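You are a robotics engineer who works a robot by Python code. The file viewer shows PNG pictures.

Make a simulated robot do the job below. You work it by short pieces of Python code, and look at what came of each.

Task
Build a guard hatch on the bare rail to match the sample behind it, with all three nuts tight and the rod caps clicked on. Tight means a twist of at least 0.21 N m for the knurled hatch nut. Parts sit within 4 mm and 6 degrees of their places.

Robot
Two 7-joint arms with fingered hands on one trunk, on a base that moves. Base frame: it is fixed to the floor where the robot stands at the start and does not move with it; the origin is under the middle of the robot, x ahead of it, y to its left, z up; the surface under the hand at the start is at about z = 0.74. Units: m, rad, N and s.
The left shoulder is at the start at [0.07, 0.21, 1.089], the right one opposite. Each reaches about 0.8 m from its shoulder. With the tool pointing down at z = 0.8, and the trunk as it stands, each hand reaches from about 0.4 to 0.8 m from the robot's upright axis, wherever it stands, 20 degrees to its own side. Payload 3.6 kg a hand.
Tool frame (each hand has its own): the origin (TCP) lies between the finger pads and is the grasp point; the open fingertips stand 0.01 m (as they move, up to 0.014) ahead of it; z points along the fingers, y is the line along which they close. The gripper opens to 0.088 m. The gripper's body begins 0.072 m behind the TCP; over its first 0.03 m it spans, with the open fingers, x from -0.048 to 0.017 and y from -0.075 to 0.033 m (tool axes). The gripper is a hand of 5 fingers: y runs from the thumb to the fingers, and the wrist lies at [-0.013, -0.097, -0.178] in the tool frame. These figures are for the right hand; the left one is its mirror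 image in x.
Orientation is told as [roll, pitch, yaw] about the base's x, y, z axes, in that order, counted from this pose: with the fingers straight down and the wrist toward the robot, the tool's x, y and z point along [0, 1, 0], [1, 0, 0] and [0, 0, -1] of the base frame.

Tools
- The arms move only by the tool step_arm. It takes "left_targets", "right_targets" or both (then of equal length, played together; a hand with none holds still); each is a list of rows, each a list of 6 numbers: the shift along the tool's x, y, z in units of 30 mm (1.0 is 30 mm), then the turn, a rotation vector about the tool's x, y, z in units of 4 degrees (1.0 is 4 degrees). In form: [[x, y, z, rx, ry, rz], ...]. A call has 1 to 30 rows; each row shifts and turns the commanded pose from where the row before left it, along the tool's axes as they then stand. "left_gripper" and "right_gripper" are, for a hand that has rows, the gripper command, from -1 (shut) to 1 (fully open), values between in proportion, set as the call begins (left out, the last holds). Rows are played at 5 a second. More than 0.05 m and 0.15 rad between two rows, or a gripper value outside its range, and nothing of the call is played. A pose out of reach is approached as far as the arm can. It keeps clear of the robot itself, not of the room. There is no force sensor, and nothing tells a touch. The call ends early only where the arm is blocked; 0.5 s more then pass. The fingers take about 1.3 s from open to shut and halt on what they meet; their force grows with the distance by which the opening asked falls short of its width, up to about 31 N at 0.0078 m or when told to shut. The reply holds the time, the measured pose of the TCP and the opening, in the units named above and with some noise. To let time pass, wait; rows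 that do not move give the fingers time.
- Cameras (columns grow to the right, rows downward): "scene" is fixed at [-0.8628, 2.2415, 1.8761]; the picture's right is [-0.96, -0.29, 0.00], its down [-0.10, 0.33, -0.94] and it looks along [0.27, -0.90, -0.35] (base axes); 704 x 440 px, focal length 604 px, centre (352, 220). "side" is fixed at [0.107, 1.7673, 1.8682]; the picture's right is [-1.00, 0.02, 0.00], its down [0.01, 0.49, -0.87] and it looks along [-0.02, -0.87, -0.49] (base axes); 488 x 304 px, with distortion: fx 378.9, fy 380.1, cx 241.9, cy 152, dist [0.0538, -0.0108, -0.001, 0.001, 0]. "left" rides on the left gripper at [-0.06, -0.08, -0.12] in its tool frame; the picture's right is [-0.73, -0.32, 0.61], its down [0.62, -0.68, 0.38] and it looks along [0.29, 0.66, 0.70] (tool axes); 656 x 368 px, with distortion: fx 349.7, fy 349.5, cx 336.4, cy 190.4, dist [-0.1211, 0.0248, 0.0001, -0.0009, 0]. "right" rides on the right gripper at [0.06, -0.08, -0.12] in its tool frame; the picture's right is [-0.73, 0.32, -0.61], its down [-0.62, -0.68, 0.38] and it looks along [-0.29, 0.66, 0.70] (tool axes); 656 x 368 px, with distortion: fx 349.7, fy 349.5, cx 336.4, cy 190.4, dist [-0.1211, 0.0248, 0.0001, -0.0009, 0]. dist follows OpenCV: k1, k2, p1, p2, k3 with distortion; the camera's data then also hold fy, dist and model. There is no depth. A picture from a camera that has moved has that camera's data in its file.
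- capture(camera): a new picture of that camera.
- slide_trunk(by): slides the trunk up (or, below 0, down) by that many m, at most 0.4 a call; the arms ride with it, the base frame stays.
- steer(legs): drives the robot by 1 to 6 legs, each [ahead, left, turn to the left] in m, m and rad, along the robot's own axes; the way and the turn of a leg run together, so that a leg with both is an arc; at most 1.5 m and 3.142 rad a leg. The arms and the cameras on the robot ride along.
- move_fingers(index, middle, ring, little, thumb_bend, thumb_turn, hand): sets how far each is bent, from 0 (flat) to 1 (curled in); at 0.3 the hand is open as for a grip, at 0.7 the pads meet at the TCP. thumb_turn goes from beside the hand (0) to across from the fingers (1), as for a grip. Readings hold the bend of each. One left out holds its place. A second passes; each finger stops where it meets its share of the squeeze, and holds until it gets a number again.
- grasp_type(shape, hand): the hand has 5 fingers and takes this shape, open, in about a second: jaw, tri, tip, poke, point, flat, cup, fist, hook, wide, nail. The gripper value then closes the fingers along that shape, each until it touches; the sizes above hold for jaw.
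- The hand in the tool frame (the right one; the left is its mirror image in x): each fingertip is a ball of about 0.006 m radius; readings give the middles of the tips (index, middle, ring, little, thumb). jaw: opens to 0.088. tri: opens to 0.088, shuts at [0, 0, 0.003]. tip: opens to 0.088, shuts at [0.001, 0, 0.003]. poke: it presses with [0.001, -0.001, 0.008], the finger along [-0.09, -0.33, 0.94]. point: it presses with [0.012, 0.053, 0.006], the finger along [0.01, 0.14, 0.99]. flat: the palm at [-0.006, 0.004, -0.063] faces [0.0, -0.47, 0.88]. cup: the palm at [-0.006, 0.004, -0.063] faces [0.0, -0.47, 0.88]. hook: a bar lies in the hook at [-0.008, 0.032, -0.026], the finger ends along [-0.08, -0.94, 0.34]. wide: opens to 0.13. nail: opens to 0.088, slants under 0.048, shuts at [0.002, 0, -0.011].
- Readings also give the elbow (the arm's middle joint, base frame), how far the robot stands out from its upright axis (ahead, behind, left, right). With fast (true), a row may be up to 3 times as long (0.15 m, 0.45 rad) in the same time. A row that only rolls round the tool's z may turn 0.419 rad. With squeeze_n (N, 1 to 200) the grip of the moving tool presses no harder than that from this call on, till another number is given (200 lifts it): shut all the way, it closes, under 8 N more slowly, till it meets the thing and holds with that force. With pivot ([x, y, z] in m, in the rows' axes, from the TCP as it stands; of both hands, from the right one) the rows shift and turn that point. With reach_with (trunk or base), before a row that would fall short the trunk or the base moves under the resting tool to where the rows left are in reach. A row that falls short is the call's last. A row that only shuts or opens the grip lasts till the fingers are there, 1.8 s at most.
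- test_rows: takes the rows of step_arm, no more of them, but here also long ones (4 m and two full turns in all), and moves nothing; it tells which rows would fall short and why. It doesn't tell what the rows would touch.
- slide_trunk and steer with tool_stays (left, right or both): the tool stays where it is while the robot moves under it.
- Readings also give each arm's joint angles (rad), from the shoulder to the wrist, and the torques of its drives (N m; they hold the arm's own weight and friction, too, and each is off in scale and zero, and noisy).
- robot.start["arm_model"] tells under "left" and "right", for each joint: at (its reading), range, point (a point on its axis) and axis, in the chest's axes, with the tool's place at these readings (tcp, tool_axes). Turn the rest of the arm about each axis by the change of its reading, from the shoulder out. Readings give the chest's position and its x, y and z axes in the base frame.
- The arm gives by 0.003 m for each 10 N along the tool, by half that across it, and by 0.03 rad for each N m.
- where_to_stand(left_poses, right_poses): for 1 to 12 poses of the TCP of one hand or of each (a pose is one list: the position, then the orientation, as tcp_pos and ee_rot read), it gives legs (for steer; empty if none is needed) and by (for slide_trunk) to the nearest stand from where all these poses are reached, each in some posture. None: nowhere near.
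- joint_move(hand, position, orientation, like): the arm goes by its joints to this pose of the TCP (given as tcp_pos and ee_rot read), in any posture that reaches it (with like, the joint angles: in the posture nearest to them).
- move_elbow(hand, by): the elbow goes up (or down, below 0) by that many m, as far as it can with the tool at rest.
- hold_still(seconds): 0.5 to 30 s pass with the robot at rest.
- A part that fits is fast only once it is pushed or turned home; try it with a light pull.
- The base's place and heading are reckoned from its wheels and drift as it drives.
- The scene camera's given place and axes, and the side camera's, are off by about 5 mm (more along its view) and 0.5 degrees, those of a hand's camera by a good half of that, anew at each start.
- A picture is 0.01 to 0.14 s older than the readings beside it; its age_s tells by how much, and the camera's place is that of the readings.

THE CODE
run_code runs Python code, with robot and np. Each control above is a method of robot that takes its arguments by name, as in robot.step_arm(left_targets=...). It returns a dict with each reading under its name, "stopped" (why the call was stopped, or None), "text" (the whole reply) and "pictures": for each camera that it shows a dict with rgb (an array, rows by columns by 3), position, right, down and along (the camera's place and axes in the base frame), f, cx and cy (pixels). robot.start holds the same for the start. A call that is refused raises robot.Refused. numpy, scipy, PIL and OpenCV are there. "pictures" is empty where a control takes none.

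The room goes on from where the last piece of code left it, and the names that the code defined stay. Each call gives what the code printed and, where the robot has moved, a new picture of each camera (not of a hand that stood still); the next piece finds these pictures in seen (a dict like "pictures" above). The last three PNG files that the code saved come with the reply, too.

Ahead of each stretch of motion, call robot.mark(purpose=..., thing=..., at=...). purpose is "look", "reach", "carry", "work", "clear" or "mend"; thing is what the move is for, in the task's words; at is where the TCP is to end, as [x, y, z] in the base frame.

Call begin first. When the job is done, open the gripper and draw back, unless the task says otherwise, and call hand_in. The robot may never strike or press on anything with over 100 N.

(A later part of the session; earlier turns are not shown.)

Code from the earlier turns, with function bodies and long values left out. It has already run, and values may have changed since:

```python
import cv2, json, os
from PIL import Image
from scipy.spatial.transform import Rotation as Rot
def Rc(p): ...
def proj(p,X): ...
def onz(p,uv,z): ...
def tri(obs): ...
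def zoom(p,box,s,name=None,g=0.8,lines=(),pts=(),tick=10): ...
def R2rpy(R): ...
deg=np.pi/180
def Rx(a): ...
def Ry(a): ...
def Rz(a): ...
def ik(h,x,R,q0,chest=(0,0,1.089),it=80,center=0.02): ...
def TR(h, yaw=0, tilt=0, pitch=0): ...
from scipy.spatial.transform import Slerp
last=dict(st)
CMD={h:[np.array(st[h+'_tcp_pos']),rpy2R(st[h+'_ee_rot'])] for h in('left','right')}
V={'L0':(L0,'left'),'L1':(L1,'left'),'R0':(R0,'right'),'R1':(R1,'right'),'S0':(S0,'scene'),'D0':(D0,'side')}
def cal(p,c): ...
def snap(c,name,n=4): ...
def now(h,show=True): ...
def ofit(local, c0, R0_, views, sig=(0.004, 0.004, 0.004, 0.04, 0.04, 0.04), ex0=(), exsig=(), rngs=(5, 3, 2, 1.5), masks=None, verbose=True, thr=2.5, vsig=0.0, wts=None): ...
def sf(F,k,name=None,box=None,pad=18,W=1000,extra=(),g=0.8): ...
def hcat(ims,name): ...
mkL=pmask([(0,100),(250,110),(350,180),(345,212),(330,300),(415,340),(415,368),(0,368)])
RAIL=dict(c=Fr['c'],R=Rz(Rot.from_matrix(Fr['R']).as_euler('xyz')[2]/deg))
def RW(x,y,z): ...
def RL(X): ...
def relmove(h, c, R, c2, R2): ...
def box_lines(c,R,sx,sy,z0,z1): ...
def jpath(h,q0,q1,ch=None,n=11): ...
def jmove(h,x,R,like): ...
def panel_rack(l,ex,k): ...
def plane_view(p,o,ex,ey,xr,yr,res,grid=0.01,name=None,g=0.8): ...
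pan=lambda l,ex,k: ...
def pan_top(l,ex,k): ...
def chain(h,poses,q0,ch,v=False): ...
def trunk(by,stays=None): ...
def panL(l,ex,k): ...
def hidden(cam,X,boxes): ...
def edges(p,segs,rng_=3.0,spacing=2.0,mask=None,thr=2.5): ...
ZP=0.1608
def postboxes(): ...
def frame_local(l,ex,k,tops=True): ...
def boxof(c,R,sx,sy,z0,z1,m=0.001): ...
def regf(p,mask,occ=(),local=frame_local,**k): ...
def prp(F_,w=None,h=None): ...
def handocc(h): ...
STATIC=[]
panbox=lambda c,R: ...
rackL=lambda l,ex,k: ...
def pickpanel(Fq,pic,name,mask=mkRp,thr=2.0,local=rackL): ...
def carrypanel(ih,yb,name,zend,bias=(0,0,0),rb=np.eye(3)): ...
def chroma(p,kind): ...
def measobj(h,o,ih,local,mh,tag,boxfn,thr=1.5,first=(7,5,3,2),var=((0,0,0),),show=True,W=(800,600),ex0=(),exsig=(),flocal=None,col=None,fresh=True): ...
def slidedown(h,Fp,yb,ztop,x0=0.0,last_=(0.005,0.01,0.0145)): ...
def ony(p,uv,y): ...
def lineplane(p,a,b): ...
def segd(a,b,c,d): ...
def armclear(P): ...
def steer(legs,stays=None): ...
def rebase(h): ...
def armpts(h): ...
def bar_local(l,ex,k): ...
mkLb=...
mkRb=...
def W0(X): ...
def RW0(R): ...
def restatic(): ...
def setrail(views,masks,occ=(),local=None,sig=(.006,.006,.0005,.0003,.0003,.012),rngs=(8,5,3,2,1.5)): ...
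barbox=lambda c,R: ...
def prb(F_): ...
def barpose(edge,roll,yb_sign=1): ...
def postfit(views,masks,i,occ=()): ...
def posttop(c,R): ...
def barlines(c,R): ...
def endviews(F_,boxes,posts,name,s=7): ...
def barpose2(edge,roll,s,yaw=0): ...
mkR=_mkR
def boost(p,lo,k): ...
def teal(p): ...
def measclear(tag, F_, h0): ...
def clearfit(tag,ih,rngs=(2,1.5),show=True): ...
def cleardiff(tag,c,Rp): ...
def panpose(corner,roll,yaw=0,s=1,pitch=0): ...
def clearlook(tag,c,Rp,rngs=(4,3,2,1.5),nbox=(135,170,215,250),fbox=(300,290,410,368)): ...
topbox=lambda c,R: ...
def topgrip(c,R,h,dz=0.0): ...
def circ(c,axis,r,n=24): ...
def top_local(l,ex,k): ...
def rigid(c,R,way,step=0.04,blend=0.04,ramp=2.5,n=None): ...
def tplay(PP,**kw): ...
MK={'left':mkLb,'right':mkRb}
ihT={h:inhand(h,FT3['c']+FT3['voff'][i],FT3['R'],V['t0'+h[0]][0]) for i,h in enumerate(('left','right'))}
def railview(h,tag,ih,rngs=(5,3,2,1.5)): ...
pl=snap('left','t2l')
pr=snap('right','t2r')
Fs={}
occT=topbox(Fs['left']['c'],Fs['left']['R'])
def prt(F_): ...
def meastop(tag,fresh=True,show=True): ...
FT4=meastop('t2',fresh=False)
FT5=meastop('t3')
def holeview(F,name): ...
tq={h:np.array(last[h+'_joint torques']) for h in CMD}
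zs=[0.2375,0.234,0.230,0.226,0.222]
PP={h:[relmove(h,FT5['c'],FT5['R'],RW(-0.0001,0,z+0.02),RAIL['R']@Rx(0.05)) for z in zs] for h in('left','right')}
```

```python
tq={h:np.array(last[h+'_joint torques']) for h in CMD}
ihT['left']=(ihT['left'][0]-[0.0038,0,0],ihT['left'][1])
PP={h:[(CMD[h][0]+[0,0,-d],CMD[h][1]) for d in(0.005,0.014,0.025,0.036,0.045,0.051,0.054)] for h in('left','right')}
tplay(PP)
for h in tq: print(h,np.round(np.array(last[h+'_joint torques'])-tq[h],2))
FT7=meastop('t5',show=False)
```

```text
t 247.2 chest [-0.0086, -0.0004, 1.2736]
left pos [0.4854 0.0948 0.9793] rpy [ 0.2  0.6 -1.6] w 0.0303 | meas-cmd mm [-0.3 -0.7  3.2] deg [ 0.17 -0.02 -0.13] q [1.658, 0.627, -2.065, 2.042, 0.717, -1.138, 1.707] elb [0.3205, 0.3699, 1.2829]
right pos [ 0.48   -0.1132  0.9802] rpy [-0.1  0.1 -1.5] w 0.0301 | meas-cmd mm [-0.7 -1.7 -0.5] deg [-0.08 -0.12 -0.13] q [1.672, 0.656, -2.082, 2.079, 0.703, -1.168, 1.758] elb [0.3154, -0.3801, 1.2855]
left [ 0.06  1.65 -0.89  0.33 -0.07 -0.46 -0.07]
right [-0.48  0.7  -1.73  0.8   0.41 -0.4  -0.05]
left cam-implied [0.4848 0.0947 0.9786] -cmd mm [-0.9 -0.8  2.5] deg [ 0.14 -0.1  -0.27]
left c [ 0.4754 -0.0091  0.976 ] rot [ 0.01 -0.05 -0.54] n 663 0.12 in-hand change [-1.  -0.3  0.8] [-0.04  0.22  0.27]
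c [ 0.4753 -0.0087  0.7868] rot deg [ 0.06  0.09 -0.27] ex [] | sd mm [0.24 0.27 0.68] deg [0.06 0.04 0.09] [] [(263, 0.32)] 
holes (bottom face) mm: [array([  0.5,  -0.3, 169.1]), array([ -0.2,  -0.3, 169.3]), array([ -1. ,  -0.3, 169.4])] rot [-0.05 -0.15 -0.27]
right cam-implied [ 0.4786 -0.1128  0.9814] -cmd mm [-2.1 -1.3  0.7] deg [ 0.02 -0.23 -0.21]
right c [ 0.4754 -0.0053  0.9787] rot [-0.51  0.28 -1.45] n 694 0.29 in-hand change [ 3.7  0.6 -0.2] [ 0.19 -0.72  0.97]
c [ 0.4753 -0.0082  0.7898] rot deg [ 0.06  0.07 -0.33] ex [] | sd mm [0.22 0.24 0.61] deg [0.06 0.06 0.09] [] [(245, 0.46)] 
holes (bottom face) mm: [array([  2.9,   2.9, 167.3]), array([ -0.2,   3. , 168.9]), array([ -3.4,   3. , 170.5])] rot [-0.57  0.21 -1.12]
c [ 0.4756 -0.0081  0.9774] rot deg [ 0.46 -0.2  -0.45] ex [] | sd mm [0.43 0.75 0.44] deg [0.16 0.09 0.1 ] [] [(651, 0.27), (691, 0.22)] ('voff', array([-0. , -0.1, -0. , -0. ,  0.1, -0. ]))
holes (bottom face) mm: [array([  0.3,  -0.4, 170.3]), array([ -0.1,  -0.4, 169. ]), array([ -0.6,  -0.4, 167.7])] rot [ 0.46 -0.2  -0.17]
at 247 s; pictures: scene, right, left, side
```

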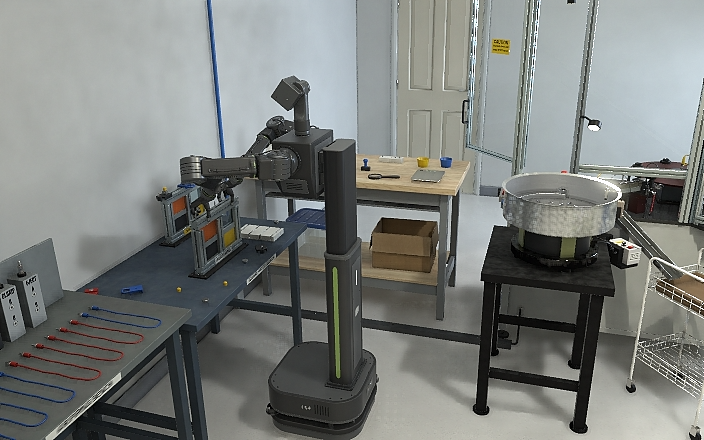

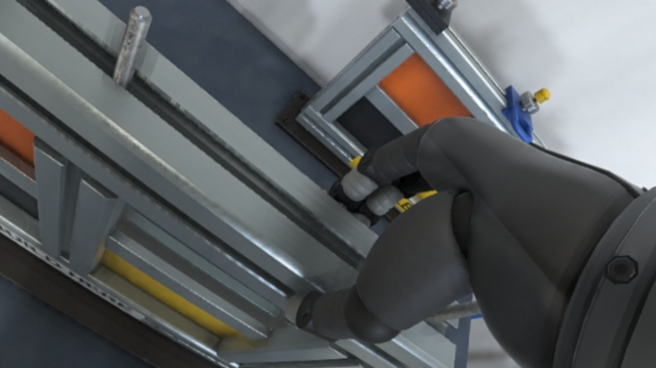

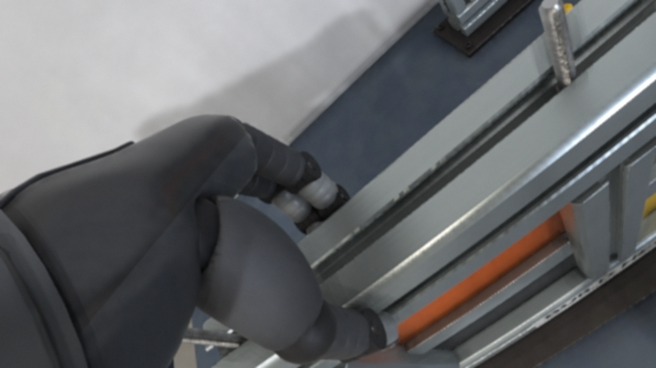

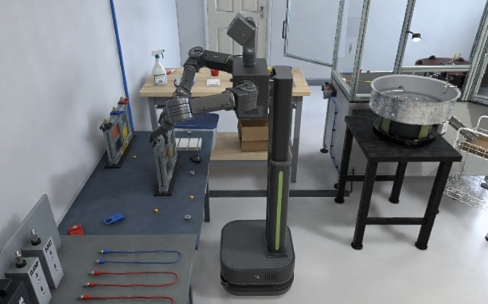

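```python
tq={h:np.array(last[h+'_joint torques']) for h in CMD}
ihT['right']=(ihT['right'][0]-[0.0037,0.0006,0],Rz(-0.9)@Ry(0.7)@ihT['right'][1])
PP={h:[(CMD[h][0]+[0,0,-d],CMD[h][1]) for d in(0.003,0.0055,0.008,0.0105)] for h in('left','right')}
tplay(PP)
for h in tq: print(h,np.round(np.array(last[h+'_joint torques'])-tq[h],2))
FT8=meastop('t6',show=False)
ql,qr=FT8['views']
Ln=box_lines(RW(0,0,ZP+0.02),RAIL['R'],0.02,0.18,-0.02,0.02)
hcat([zoom(ql,(380,100,656,368),3.3,lines=[[RW(-0.0185,y,ZP+0.0005) for y in np.linspace(-0.18,0.18,19)]]),zoom(qr,(0,100,276,368),3.3,lines=[[RW(-0.0185,y,ZP+0.0005) for y in np.linspace(-0.18,0.18,19)]])],'a.png')
sc=snap('scene','S2',n=8); sd=snap('side','D2',n=8)
hcat([zoom(sc,(175,180,265,290),8,g=0.7),zoom(sd,(135,115,205,205),9.7,g=0.7)],'b.png')
```

```text
t 248.4 chest [-0.0107, -0.0011, 1.2785]
left pos [0.4853 0.0957 0.9703] rpy [ 0.2  0.3 -1.7] w 0.0304 | meas-cmd mm [-0.4  0.2  4.7] deg [ 0.16 -0.24 -0.24] q [1.632, 0.614, -2.082, 2.019, 0.682, -1.122, 1.726] elb [0.3204, 0.3658, 1.2822]
right pos [ 0.4783 -0.1127  0.9734] rpy [-0.1  0.  -1.5] w 0.0304 | meas-cmd mm [-2.4 -1.2  3.2] deg [-0.09 -0.23 -0.13] q [1.639, 0.646, -2.089, 2.058, 0.668, -1.159, 1.772] elb [0.3157, -0.3792, 1.2816]
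left [-4.5  -0.76 -1.53  0.35  0.41  0.37 -0.05]
right [-1.56 -1.07 -1.34  0.26  0.56  0.62 -0.04]
left cam-implied [0.4855 0.0946 0.9703] -cmd mm [-0.2 -0.9  4.7] deg [ 0.13 -0.25 -0.23]
left c [ 0.4761 -0.0091  0.9683] rot [ 0.01 -0.73 -0.43] n 658 0.15 in-hand change [ 0.  -0.1 -0.6] [-0.53  0.02 -0.08]
c [ 0.4765 -0.0082  0.7864] rot deg [ 0.08  0.09 -0.26] ex [] | sd mm [0.24 0.26 0.65] deg [0.06 0.04 0.09] [] [(300, 0.3)] 
holes (bottom face) mm: [array([  0. ,  -0.7, 161.8]), array([ -0.4,  -0.7, 161.9]), array([ -0.9,  -0.7, 162.1])] rot [-0.06 -0.82 -0.16]
right cam-implied [ 0.4796 -0.1136  0.9725] -cmd mm [-1.1 -2.2  2.4] deg [-0.1  -0.44 -0.15]
right c [ 0.4763 -0.0105  0.97  ] rot [ 0.38 -0.78 -0.55] n 705 0.17 in-hand change [-0.6  0.8 -0.4] [-0.84  0.32  0.07]
c [ 0.4757 -0.0079  0.7898] rot deg [-0.01  0.11 -0.39] ex [] | sd mm [0.28 0.31 0.65] deg [0.08 0.06 0.09] [] [(201, 0.63)] 
holes (bottom face) mm: [array([  1. ,  -2.5, 161.3]), array([  0.6,  -2.5, 160.2]), array([  0.2,  -2.5, 159.2])] rot [ 0.39 -0.89 -0.16]
c [ 0.4755 -0.0103  0.9694] rot deg [ 0.55 -0.86 -0.23] ex [] | sd mm [0.43 0.71 0.44] deg [0.15 0.09 0.1 ] [] [(657, 0.23), (701, 0.24)] ('voff', array([-0.3,  0.1,  0.5,  0.3, -0.2, -0.5]))
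holes (bottom face) mm: [array([ -0.1,  -2.5, 162.5]), array([  0.1,  -2.5, 161. ]), array([  0.2,  -2.5, 159.5])] rot [ 0.55 -0.86  0.06]
at 248 s; pictures: scene, right, left, side, a.png, b.png
```

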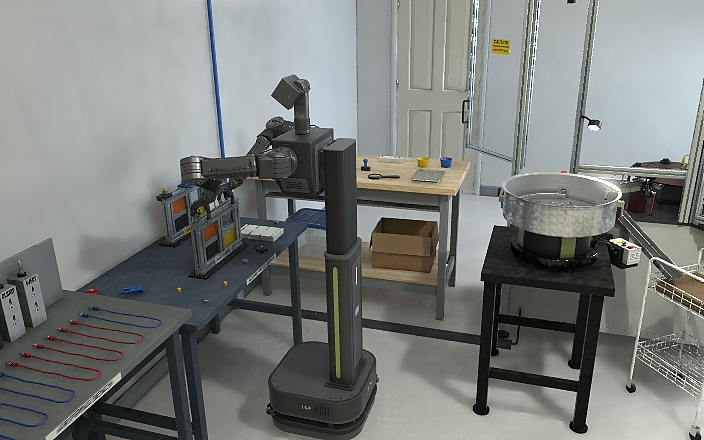

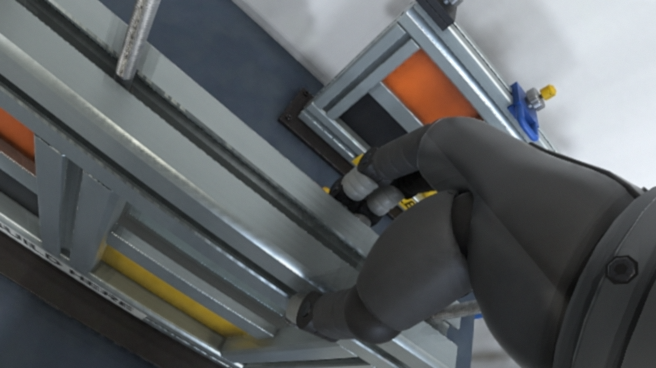

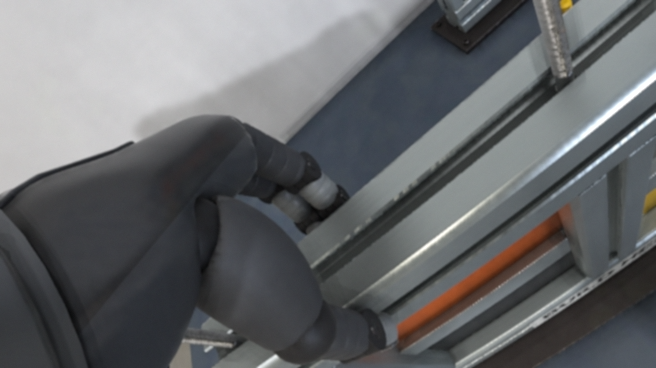

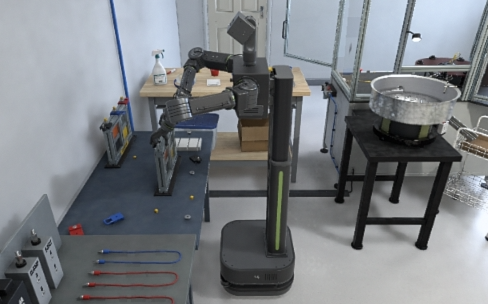

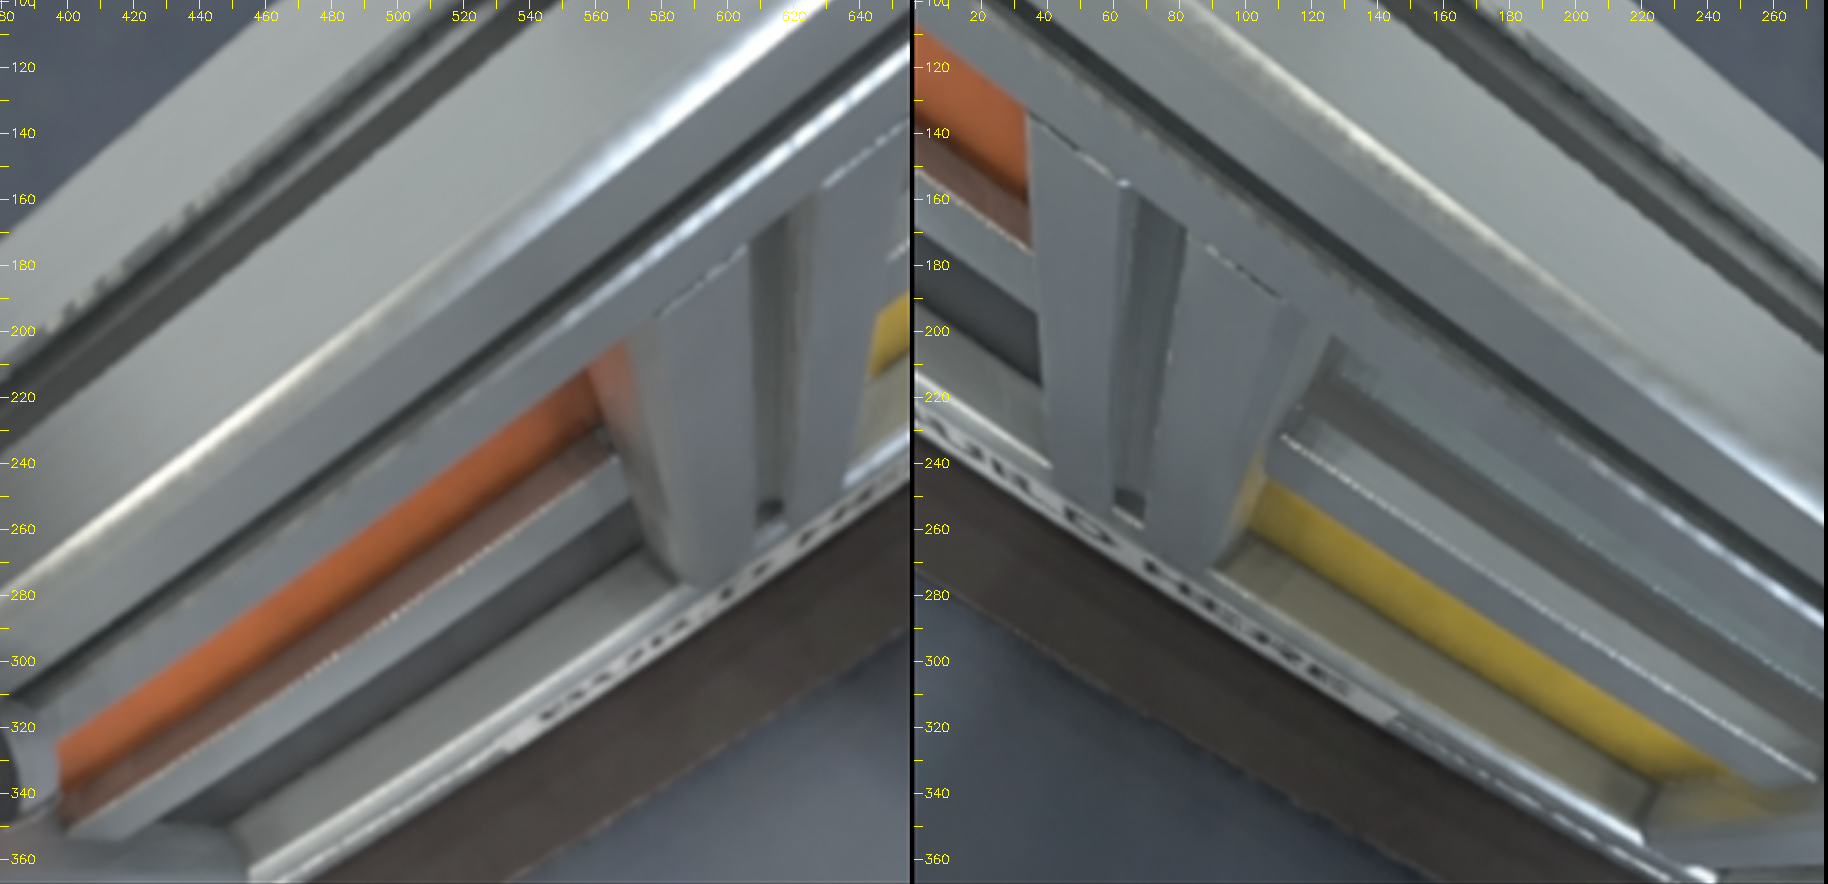

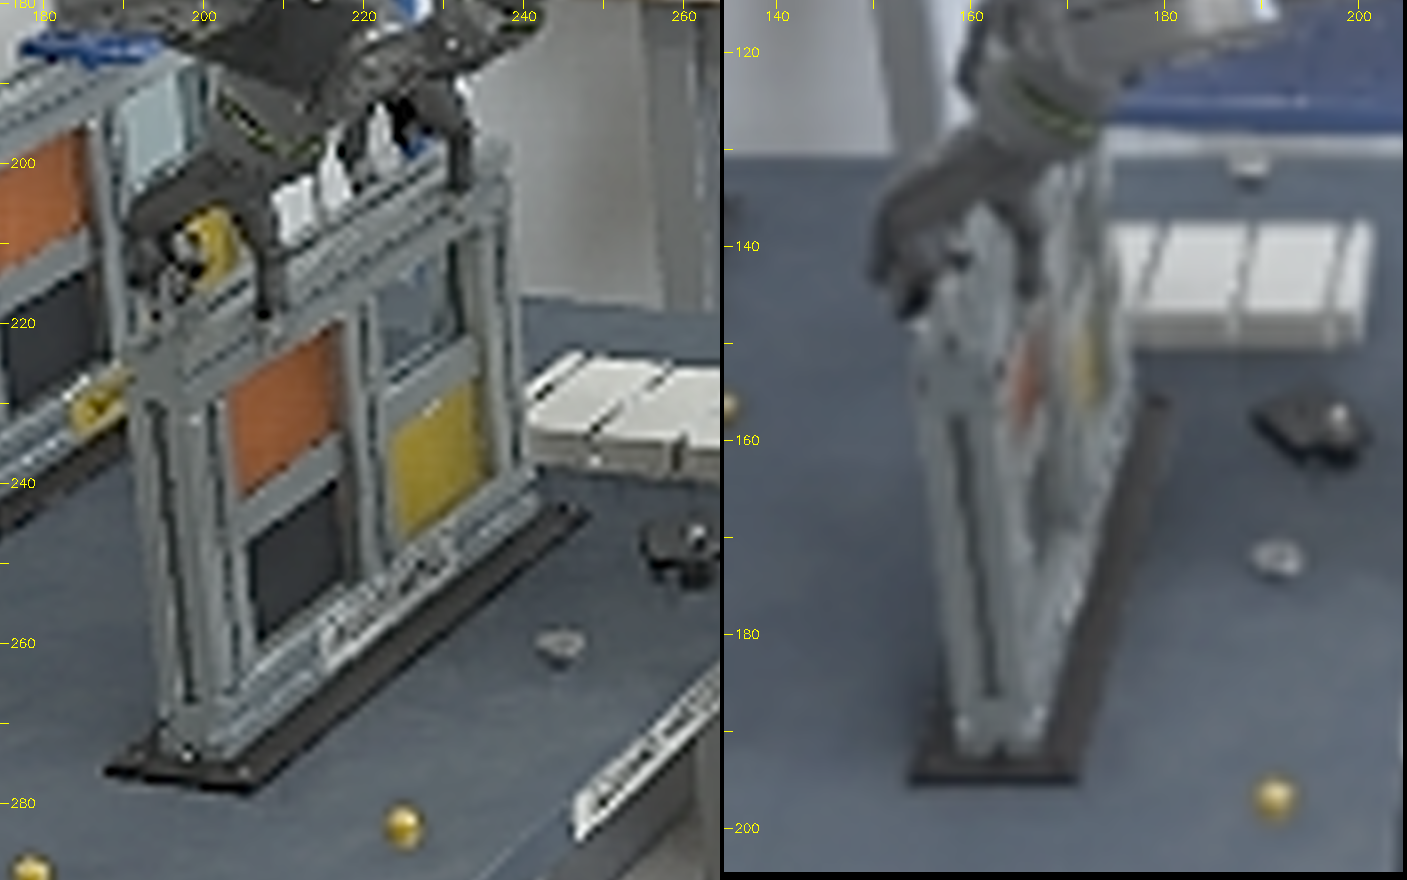

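```python
def crop(tag,X,r,s,g=0.6,orig=False):
    p=cal(*V[tag]); uv=proj(p,X)[0]; d=np.linalg.norm(p['position']-X); rp=r/d*350*1.15
    im=zoom(p,(uv[0]-rp,uv[1]-rp,uv[0]+rp,uv[1]+rp),s/(2*rp),g=g); cv2.putText(im,tag,(30,40),0,0.7,(0,255,255),2); return im
def findviews(X,minpx=15):
    out=[]
    for t,(p_,c_) in V.items():
        if c_ not in('left','right'): continue
        p=cal(p_,c_); uv=proj(p,X)[0]
        if minpx<uv[0]<656-minpx and minpx<uv[1]<368-minpx:
            m=(mkL if c_=='left' else mkR)[int(uv[1]),int(uv[0])]
            if not m: out.append((round(float(np.linalg.norm(p['position']-X)),2),t))
    return sorted(out)
for nm,X in dict(hinge=[0.345,-0.165,0.755],blue=[0.66,0.369,0.756],red=[0.80,0.47,0.756],shinge=[0.807,-0.122,1.0],sblue=[0.8044,-0.2826,1.0],sred=[0.802,-0.443,1.0],nut1=[0.335,0.37,0.75],nut2=[0.355,-0.01,0.75],nut3=[0.40,-0.48,0.75]).items():
    print(nm,findviews(np.array(X))[:14])
```

```text
hinge []
blue [(0.4, 'L3'), (0.4, 'L4'), (0.45, 'L2'), (0.51, 'o3r'), (0.52, 'k3r'), (0.52, 'o2r'), (0.53, 'L1'), (0.53, 'k1r'), (0.53, 'k2r'), (0.53, 'o1r'), (0.57, 's4r'), (0.58, 's3r'), (0.69, 'L0'), (0.7, 's2r')]
red [(0.51, 'L3'), (0.51, 'L4'), (0.71, 's4r'), (0.72, 's3r'), (0.82, 's2r'), (0.84, 'q1r'), (0.85, 's1r'), (0.9, 'c1r'), (0.9, 'c2r'), (0.9, 'c3r'), (0.9, 'c4r'), (0.9, 'c5r'), (0.9, 'c6r'), (0.9, 'c7r')]
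shinge [(0.43, 'd3r'), (0.44, 'd1r'), (0.44, 'd2r'), (0.44, 'e2r'), (0.44, 'e4r'), (0.44, 'e5r'), (0.44, 'e7r'), (0.44, 't4r'), (0.45, 'e1r'), (0.45, 'e3r'), (0.45, 'e6r'), (0.45, 't3r'), (0.45, 'y1r'), (0.45, 'y3r')]
sblue [(0.44, 'q13r'), (0.44, 'q4r'), (0.45, 'q10r'), (0.45, 'q11r'), (0.45, 'q12r'), (0.45, 'q5r'), (0.45, 'q6r'), (0.45, 'q7r'), (0.45, 'q9r'), (0.46, 'R7'), (0.46, 'q8r'), (0.48, 't5r'), (0.48, 't6r'), (0.49, 'd4r')]
sred [(0.27, 'R8'), (0.4, 'R10'), (0.52, 'q5r'), (0.79, 'L5'), (0.88, 'L14'), (0.88, 'L15'), (0.88, 'L7'), (0.88, 'L8'), (0.88, 'L9'), (0.88, 'd1l'), (0.88, 'd2l'), (0.88, 'd3l'), (0.88, 'e10l'), (0.88, 'e11l')]
nut1 []
nut2 [(0.67, 'L10')]
nut3 [(0.9, 'L14'), (0.9, 'L15'), (0.9, 'd1l'), (0.9, 'd2l'), (0.9, 'd3l'), (0.9, 'e10l'), (0.9, 'e11l'), (0.9, 'e12l'), (0.9, 'e13l'), (0.9, 'e14l'), (0.9, 'e1l'), (0.9, 'e2l'), (0.9, 'e3l'), (0.9, 'e4l')]
at 248 s; pictures: none, as the robot has not moved
```

```python
sh=W0([0.807,-0.11,1.0]); sb=W0([0.795,-0.2826,1.0]); sr=W0([0.802,-0.45,1.0])
rows=[[crop(t,sh,0.055,440) for t in ['d3r','t3r','t1r','R20']],[crop(t,sb,0.055,440) for t in ['q13r','t5r','R20','R7']],[crop(t,sr,0.055,440) for t in ['R8','R10','L5','q5r']]]
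Image.fromarray(np.concatenate([np.concatenate([i[:438,:438] for i in r],1) for r in rows],0)).save('a.png')
rows=[[crop(t,np.array([0.665,0.375,0.752]),0.055,440) for t in ['L3','L4','o3r','k1r']],[crop(t,np.array([0.80,0.47,0.752]),0.055,440) for t in ['L3','L4','s4r','c2r']]]
Image.fromarray(np.concatenate([np.concatenate([i[:438,:438] for i in r],1) for r in rows],0)).save('b.png')
print([ (t,np.round(proj(cal(*V[t]),[0.345,-0.165,0.755])[0])) for t in V if V[t][1] in('left','right') and (abs(proj(cal(*V[t]),[0.345,-0.165,0.755])[0]-[328,184])<[360,215]).all()])
```

```text
Traceback (most recent call last):
  File "code154", line 4, in <module>
    Image.fromarray(np.concatenate([np.concatenate([i[:438,:438] for i in r],1) for r in rows],0)).save('a.png')
                                    ~~~~~~~~~~~~~~^^^^^^^^^^^^^^^^^^^^^^^^^^^^^
ValueError: all the input array dimensions except for the concatenation axis must match exactly, but along dimension 0, the array at index 0 has size 438 and the array at index 2 has size 437
at 248 s; pictures: none, as the robot has not moved
```

```python
def grid(rows,name,s=440): Image.fromarray(np.concatenate([np.concatenate([cv2.resize(i,(s,s)) for i in r],1) for r in rows],0)).save(name)
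grid(rows,'a.png')
grid([[crop(t,np.array([0.665,0.375,0.752]),0.055,440) for t in ['L3','L4','o3r','k1r']],[crop(t,np.array([0.80,0.47,0.752]),0.055,440) for t in ['L3','L4','s4r','c2r']]],'b.png')
print([ (t,np.round(proj(cal(*V[t]),[0.345,-0.165,0.755])[0])) for t in V if V[t][1] in('left','right') and (abs(proj(cal(*V[t]),[0.345,-0.165,0.755])[0]-[328,184])<[360,215]).all()])
```

```text
[('R0', array([ -5., 352.])), ('L10', array([528., -13.])), ('R18', array([-11., 109.])), ('Rcle', array([-9., 75.]))]
at 248 s; pictures: a.png, b.png
```

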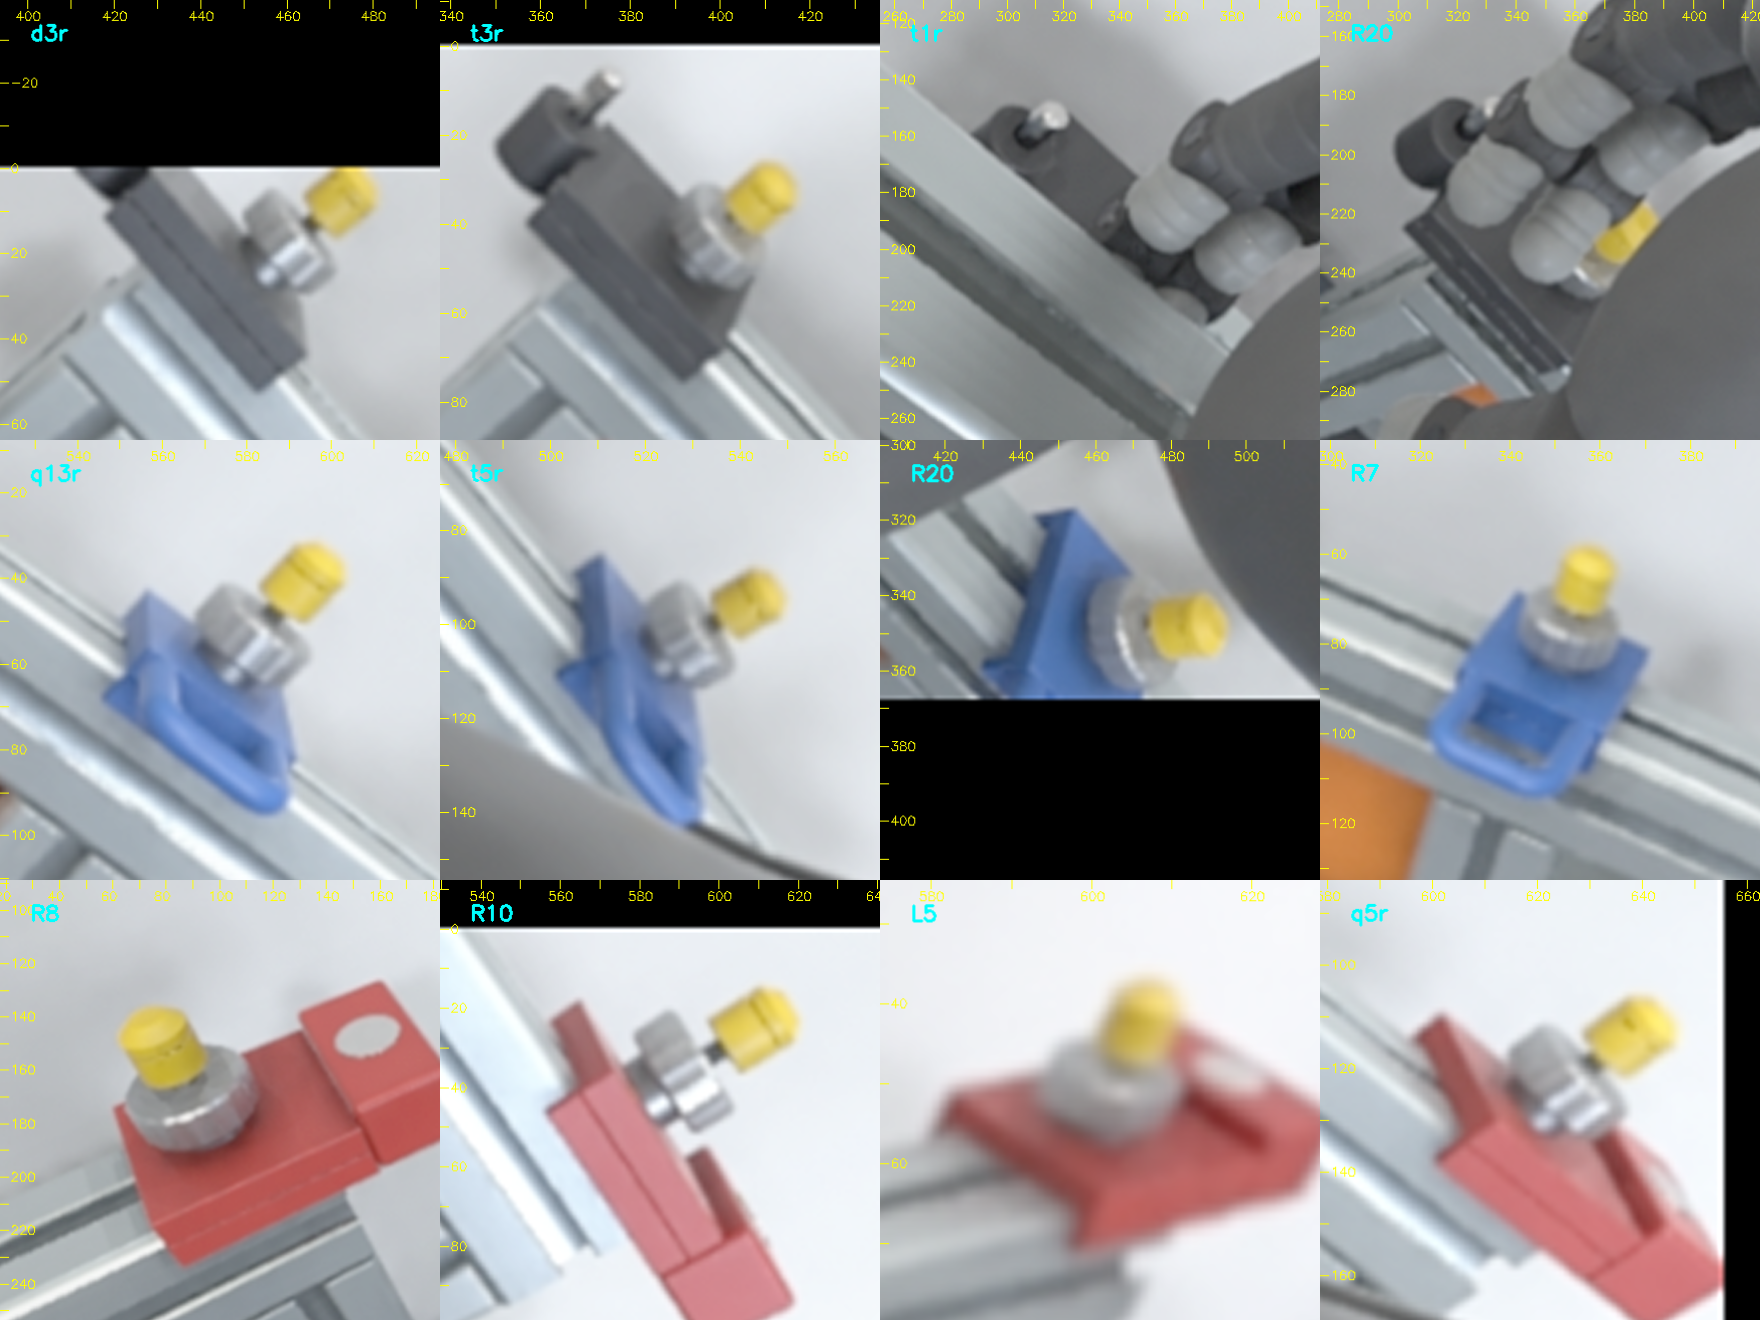

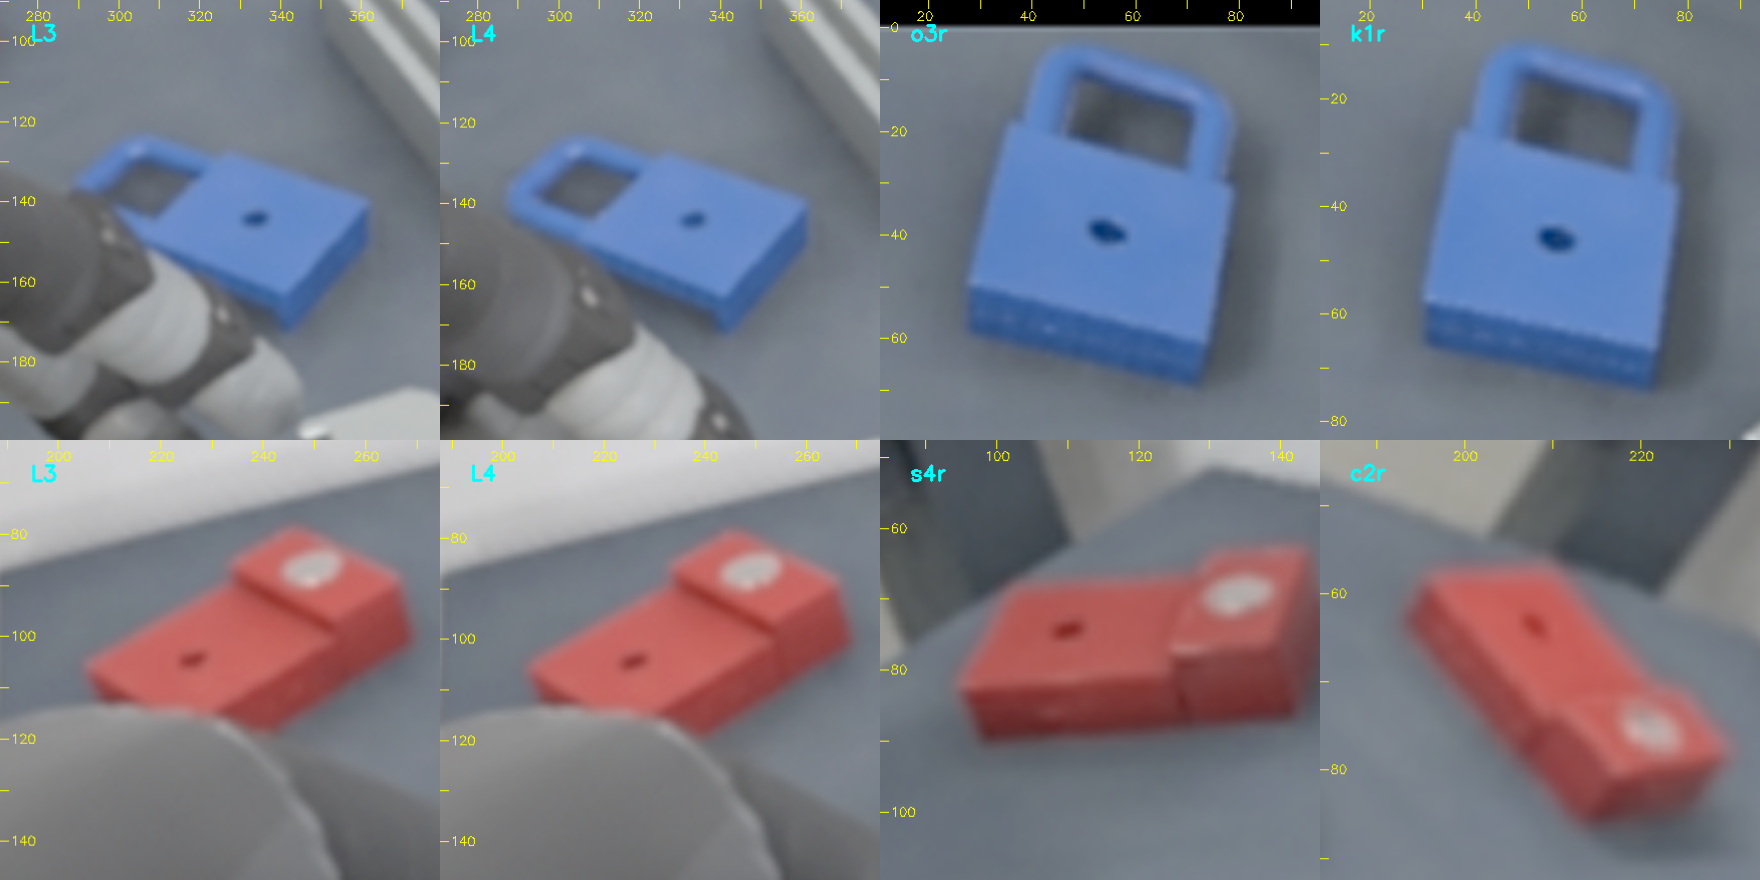

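```python
def quad(tag,uvs,z):
    p=cal(*V[tag]); X=onz(p,np.array(uvs,float),z); return X
def rep(nm,X,hole=None):
    e=[X[(i+1)%4]-X[i] for i in range(4)]
    print(nm,'centre',np.round(X.mean(0),4),'sides',[round(float(np.linalg.norm(v))*1e3,1) for v in e],'dirs',[round(float(np.arctan2(v[1],v[0])/deg),1) for v in e],'hole',None if hole is None else np.round(hole,4))
rep('blue o3r',quad('o3r',[(27.8,49.5),(73.3,61.5),(78.8,30.5),(36,18.2)],0.7555),quad('o3r',[(54.6,39.3)],0.7555)[0])
rep('blue k1r',quad('k1r',[(30.3,56.5),(75,66.3),(78.3,36),(36.3,25.3)],0.7555),quad('k1r',[(55.2,46)],0.7555)[0])
rep('blue L4',quad('L4',[(342,163),(361.8,140),(326.5,127.7),(304.5,148)],0.7555),quad('L4',[(333.4,144)],0.7555)[0])
print('loop',quad('o3r',[(45,6.5),(75,14)],0.752))
rep('red plate L4',quad('L4',[(227,120.5),(253,101),(233,89.5),(205,105.7)],0.7555),quad('L4',[(225.8,104.5)],0.7555)[0])
rep('red block L4',quad('L4',[(253.5,97),(266,88.3),(245.5,78.5),(233,85.5)],0.7635))
rep('red plate s4r',quad('s4r',[(94.5,82.3),(125.3,80.3),(129,66.5),(102,67.5)],0.7555),quad('s4r',[(110.2,74.3)],0.7555)[0])
print('tri holes',tri([(cal(*V['L4']),(225.8,104.5)),(cal(*V['s4r']),(110.2,74.3))]),tri([(cal(*V['L4']),(333.4,144)),(cal(*V['k1r']),(55.2,46))]))
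print('tri dot',tri([(cal(*V['L4']),(248.5,86.7)),(cal(*V['s4r']),(134,69.3))]))
hcat([zoom(cal(*V['R18']),(0,50,110,200),5.5,g=0.5),zoom(cal(*V['R0']),(0,290,80,368),8,g=0.5),zoom(cal(*V['L10']),(480,0,580,60),6,g=0.5)],'a.png')
hcat([zoom(cal(*V['R8']),(30,90,240,260),4.5,g=0.7),zoom(cal(*V['R10']),(540,0,640,120),7,g=0.7)],'b.png')
hcat([zoom(V['S2'][0],(235,235,280,270),18,g=0.6),zoom(V['D2'][0],(180,145,210,180),18,g=0.6)],'c.png')
```

```text
blue o3r centre [0.6604 0.3696 0.7555] sides [43.9, 51.5, 43.9, 50.3] dirs [-52.7, 38.2, 128.9, -141.9] hole [0.6607 0.3699 0.7555]
blue k1r centre [0.6622 0.3682 0.7555] sides [45.1, 49.0, 44.5, 48.8] dirs [-52.4, 39.2, 127.9, -141.5] hole [0.6616 0.3681 0.7555]
blue L4 centre [0.6583 0.3672 0.7555] sides [43.0, 48.9, 42.6, 50.8] dirs [-50.5, 38.5, 126.9, -142.0] hole [0.6586 0.3673 0.7555]
loop [[0.6915 0.4154 0.752 ]
 [0.7136 0.3927 0.752 ]]
red plate L4 centre [0.7982 0.4725 0.7555] sides [49.4, 50.2, 48.9, 56.9] dirs [-52.1, 27.5, 120.1, -152.3] hole [0.7986 0.4775 0.7555]
red block L4 centre [0.8147 0.4403 0.7635] sides [24.4, 47.9, 22.7, 50.5] dirs [-54.0, 29.3, 119.9, -152.5] hole None
red plate s4r centre [0.8094 0.4811 0.7555] sides [51.8, 50.7, 48.9, 53.1] dirs [-62.1, 33.9, 114.8, -149.7] hole [0.8066 0.4844 0.7555]
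tri holes (array([0.8005, 0.4779, 0.7572]), [array([-0.7, -1.7]), array([0. , 1.4])]) (array([0.6605, 0.3674, 0.7552]), [array([-0.6, -0.8]), array([-0.3,  0.9])])
tri dot (array([0.8216, 0.4415, 0.7632]), [array([-0.6, -1.5]), array([0. , 1.3])])
at 248 s; pictures: a.png, b.png, c.png
```

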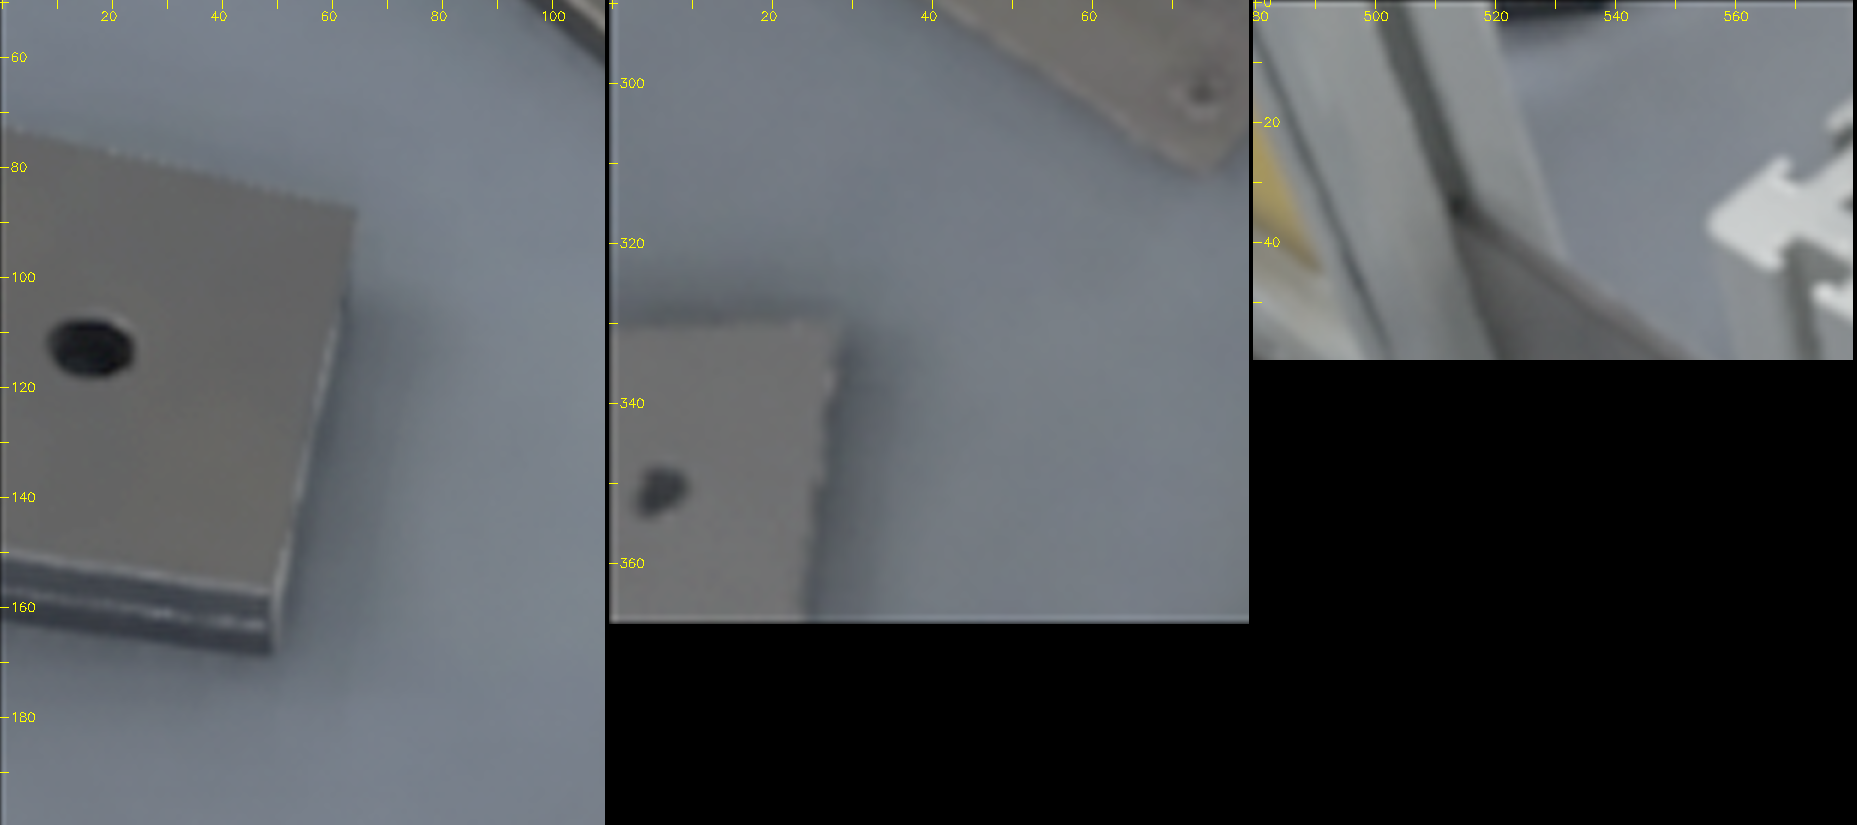

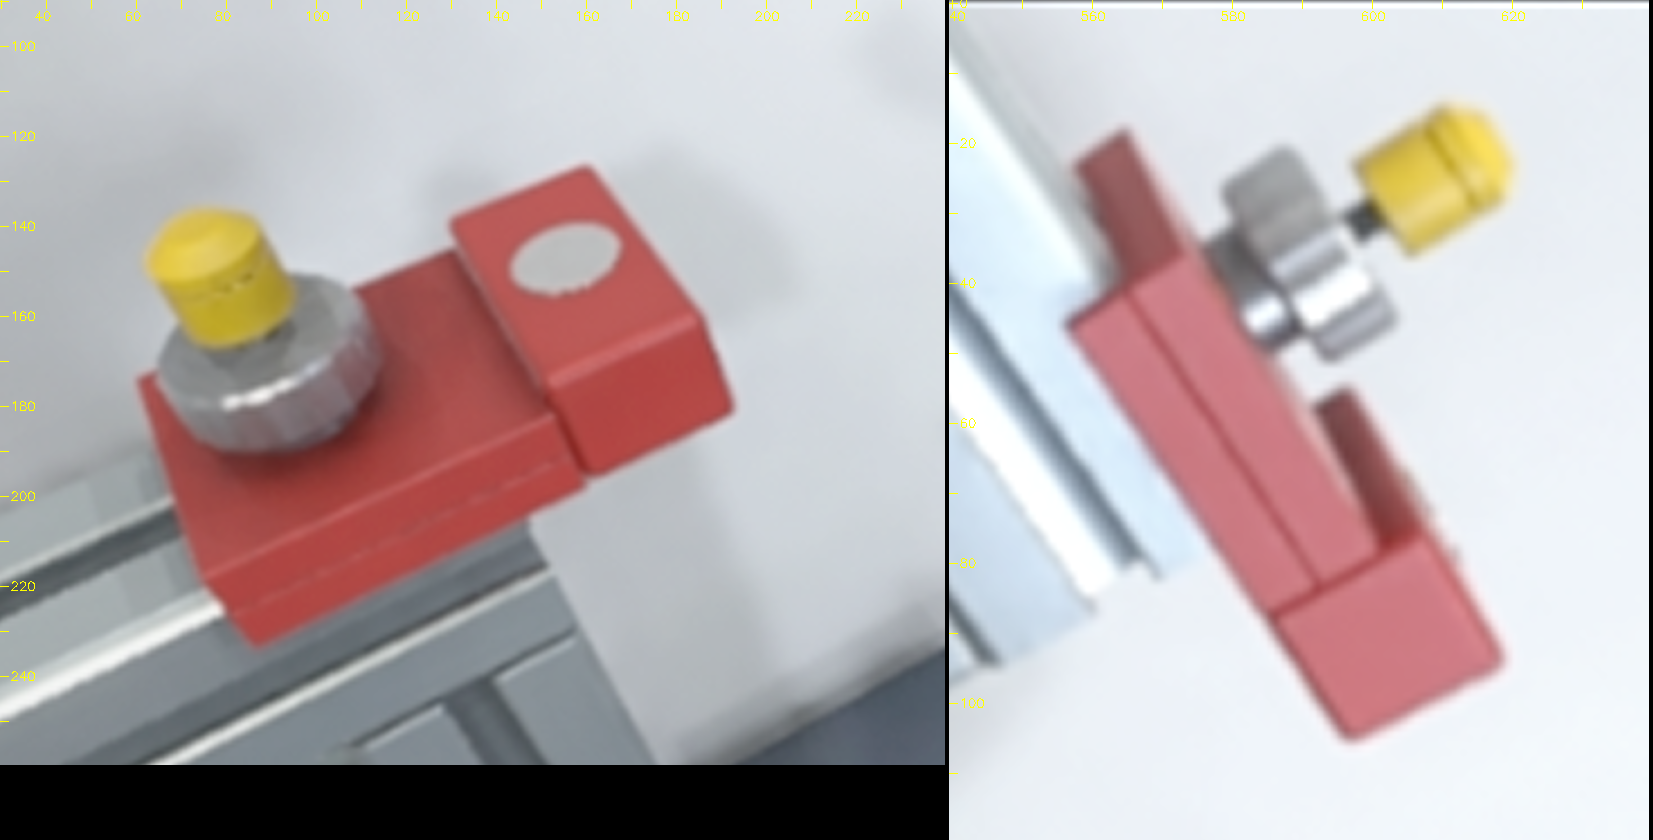

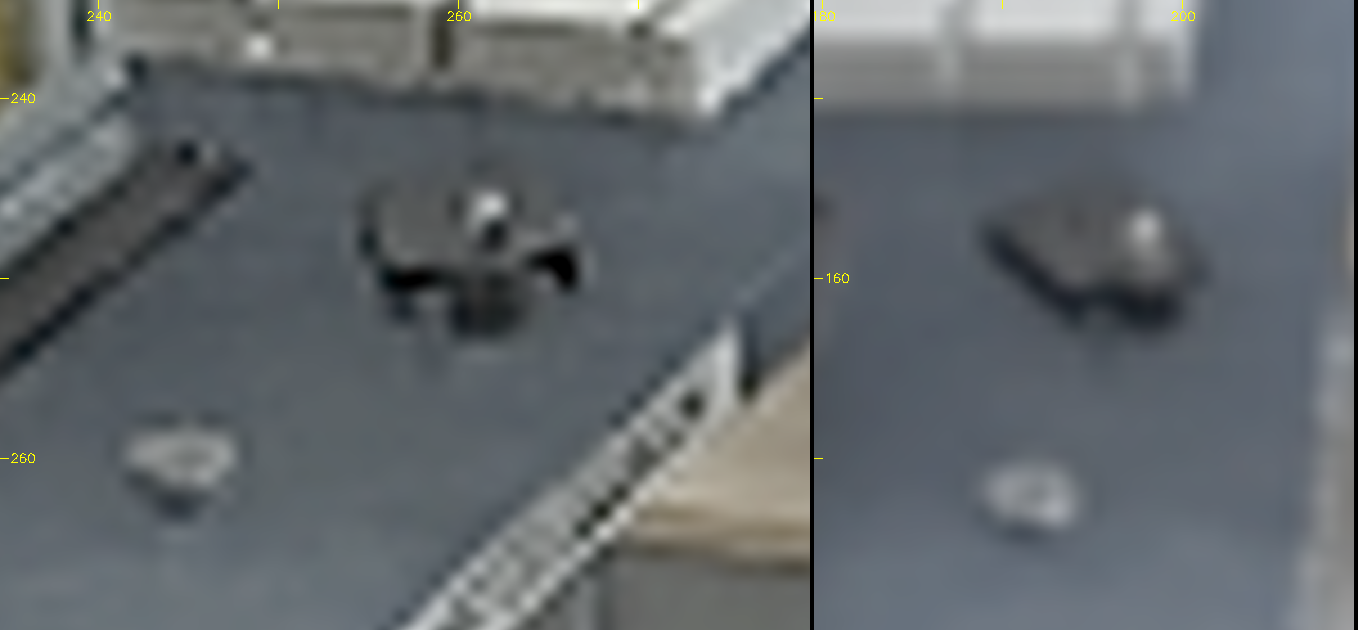

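```python
p18=cal(*V['R18']); X=onz(p18,np.array([(16.4,113),(64.5,87.5),(49.5,157.5),(0,72.8),(0,149.3)]),0.7555)
print(np.round(X,4),'width',np.linalg.norm(X[1]-X[2]),'dir',np.arctan2(*(X[3]-X[1])[[1,0]])/deg,np.arctan2(*(X[4]-X[2])[[1,0]])/deg,np.arctan2(*(X[2]-X[1])[[1,0]])/deg-90)
def best(h,x,R,base,zt,seeds):
    Q=Rz(-base[2]); xl=Q@(np.array(x)-[base[0],base[1],0]); Rl=Q@R; o=[]
    for s in seeds:
        q,e,m,P=ik(h,xl,Rl,s,np.array([0.005,0,zt]),it=70)
        if e<0.002: o.append((m.min(),m.argmin()+1,q))
    return max(o,key=lambda a:a[0]) if o else None
seeds=[[1.8,0.4,-2.1,2.0,0.9,-1.2,2.2]]
X0=RW(0,0,0.235)
for base in[(0,0,0),(0,-0.15,0),(0,-0.3,0),(0,-0.15,20),(0,-0.3,20),(0.05,-0.3,35),(0,-0.2,40),(0.05,-0.4,45)]:
    row=[]
    for zt in(1.27,1.39):
        for tilt in(0,25,-25):
            b=best('left',X0,TR('left',90,tilt),base,zt,seeds); row.append('--' if b is None else '%.2f(j%d)'%b[:2])
    print(base,row)
r=robot.where_to_stand(left_poses=[[*X0,*R2rpy(TR('left',90,0))]]); print(r['text'][:300])
```

```text
[[ 0.3526 -0.1751  0.7555]
 [ 0.3843 -0.1776  0.7555]
 [ 0.3439 -0.2058  0.7555]
 [ 0.3655 -0.1505  0.7555]
 [ 0.3312 -0.1865  0.7555]] width 0.0492709084661803 dir 124.73921872573167 123.3733511974927 -235.1286767380222
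(0, 0, 0) ['0.00(j6)', '--', '--', '0.00(j6)', '--', '--']
(0, -0.15, 0) ['0.01(j3)', '--', '--', '0.05(j3)', '--', '--']
(0, -0.3, 0) ['0.00(j3)', '--', '--', '0.06(j3)', '--', '--']
(0, -0.15, 20) ['0.01(j6)', '--', '--', '0.00(j6)', '--', '--']
(0, -0.3, 20) ['0.10(j3)', '--', '--', '0.11(j6)', '--', '--']
(0.05, -0.3, 35) ['0.11(j6)', '0.00(j7)', '--', '0.08(j6)', '--', '--']
(0, -0.2, 40) ['--', '0.00(j2)', '--', '--', '0.00(j6)', '--']
(0.05, -0.4, 45) ['0.10(j6)', '0.16(j6)', '--', '0.09(j6)', '0.10(j6)', '--']
legs: [[0.0, -0.075, 0.0]]
by: 0.0
at 248 s; pictures: scene, side
```

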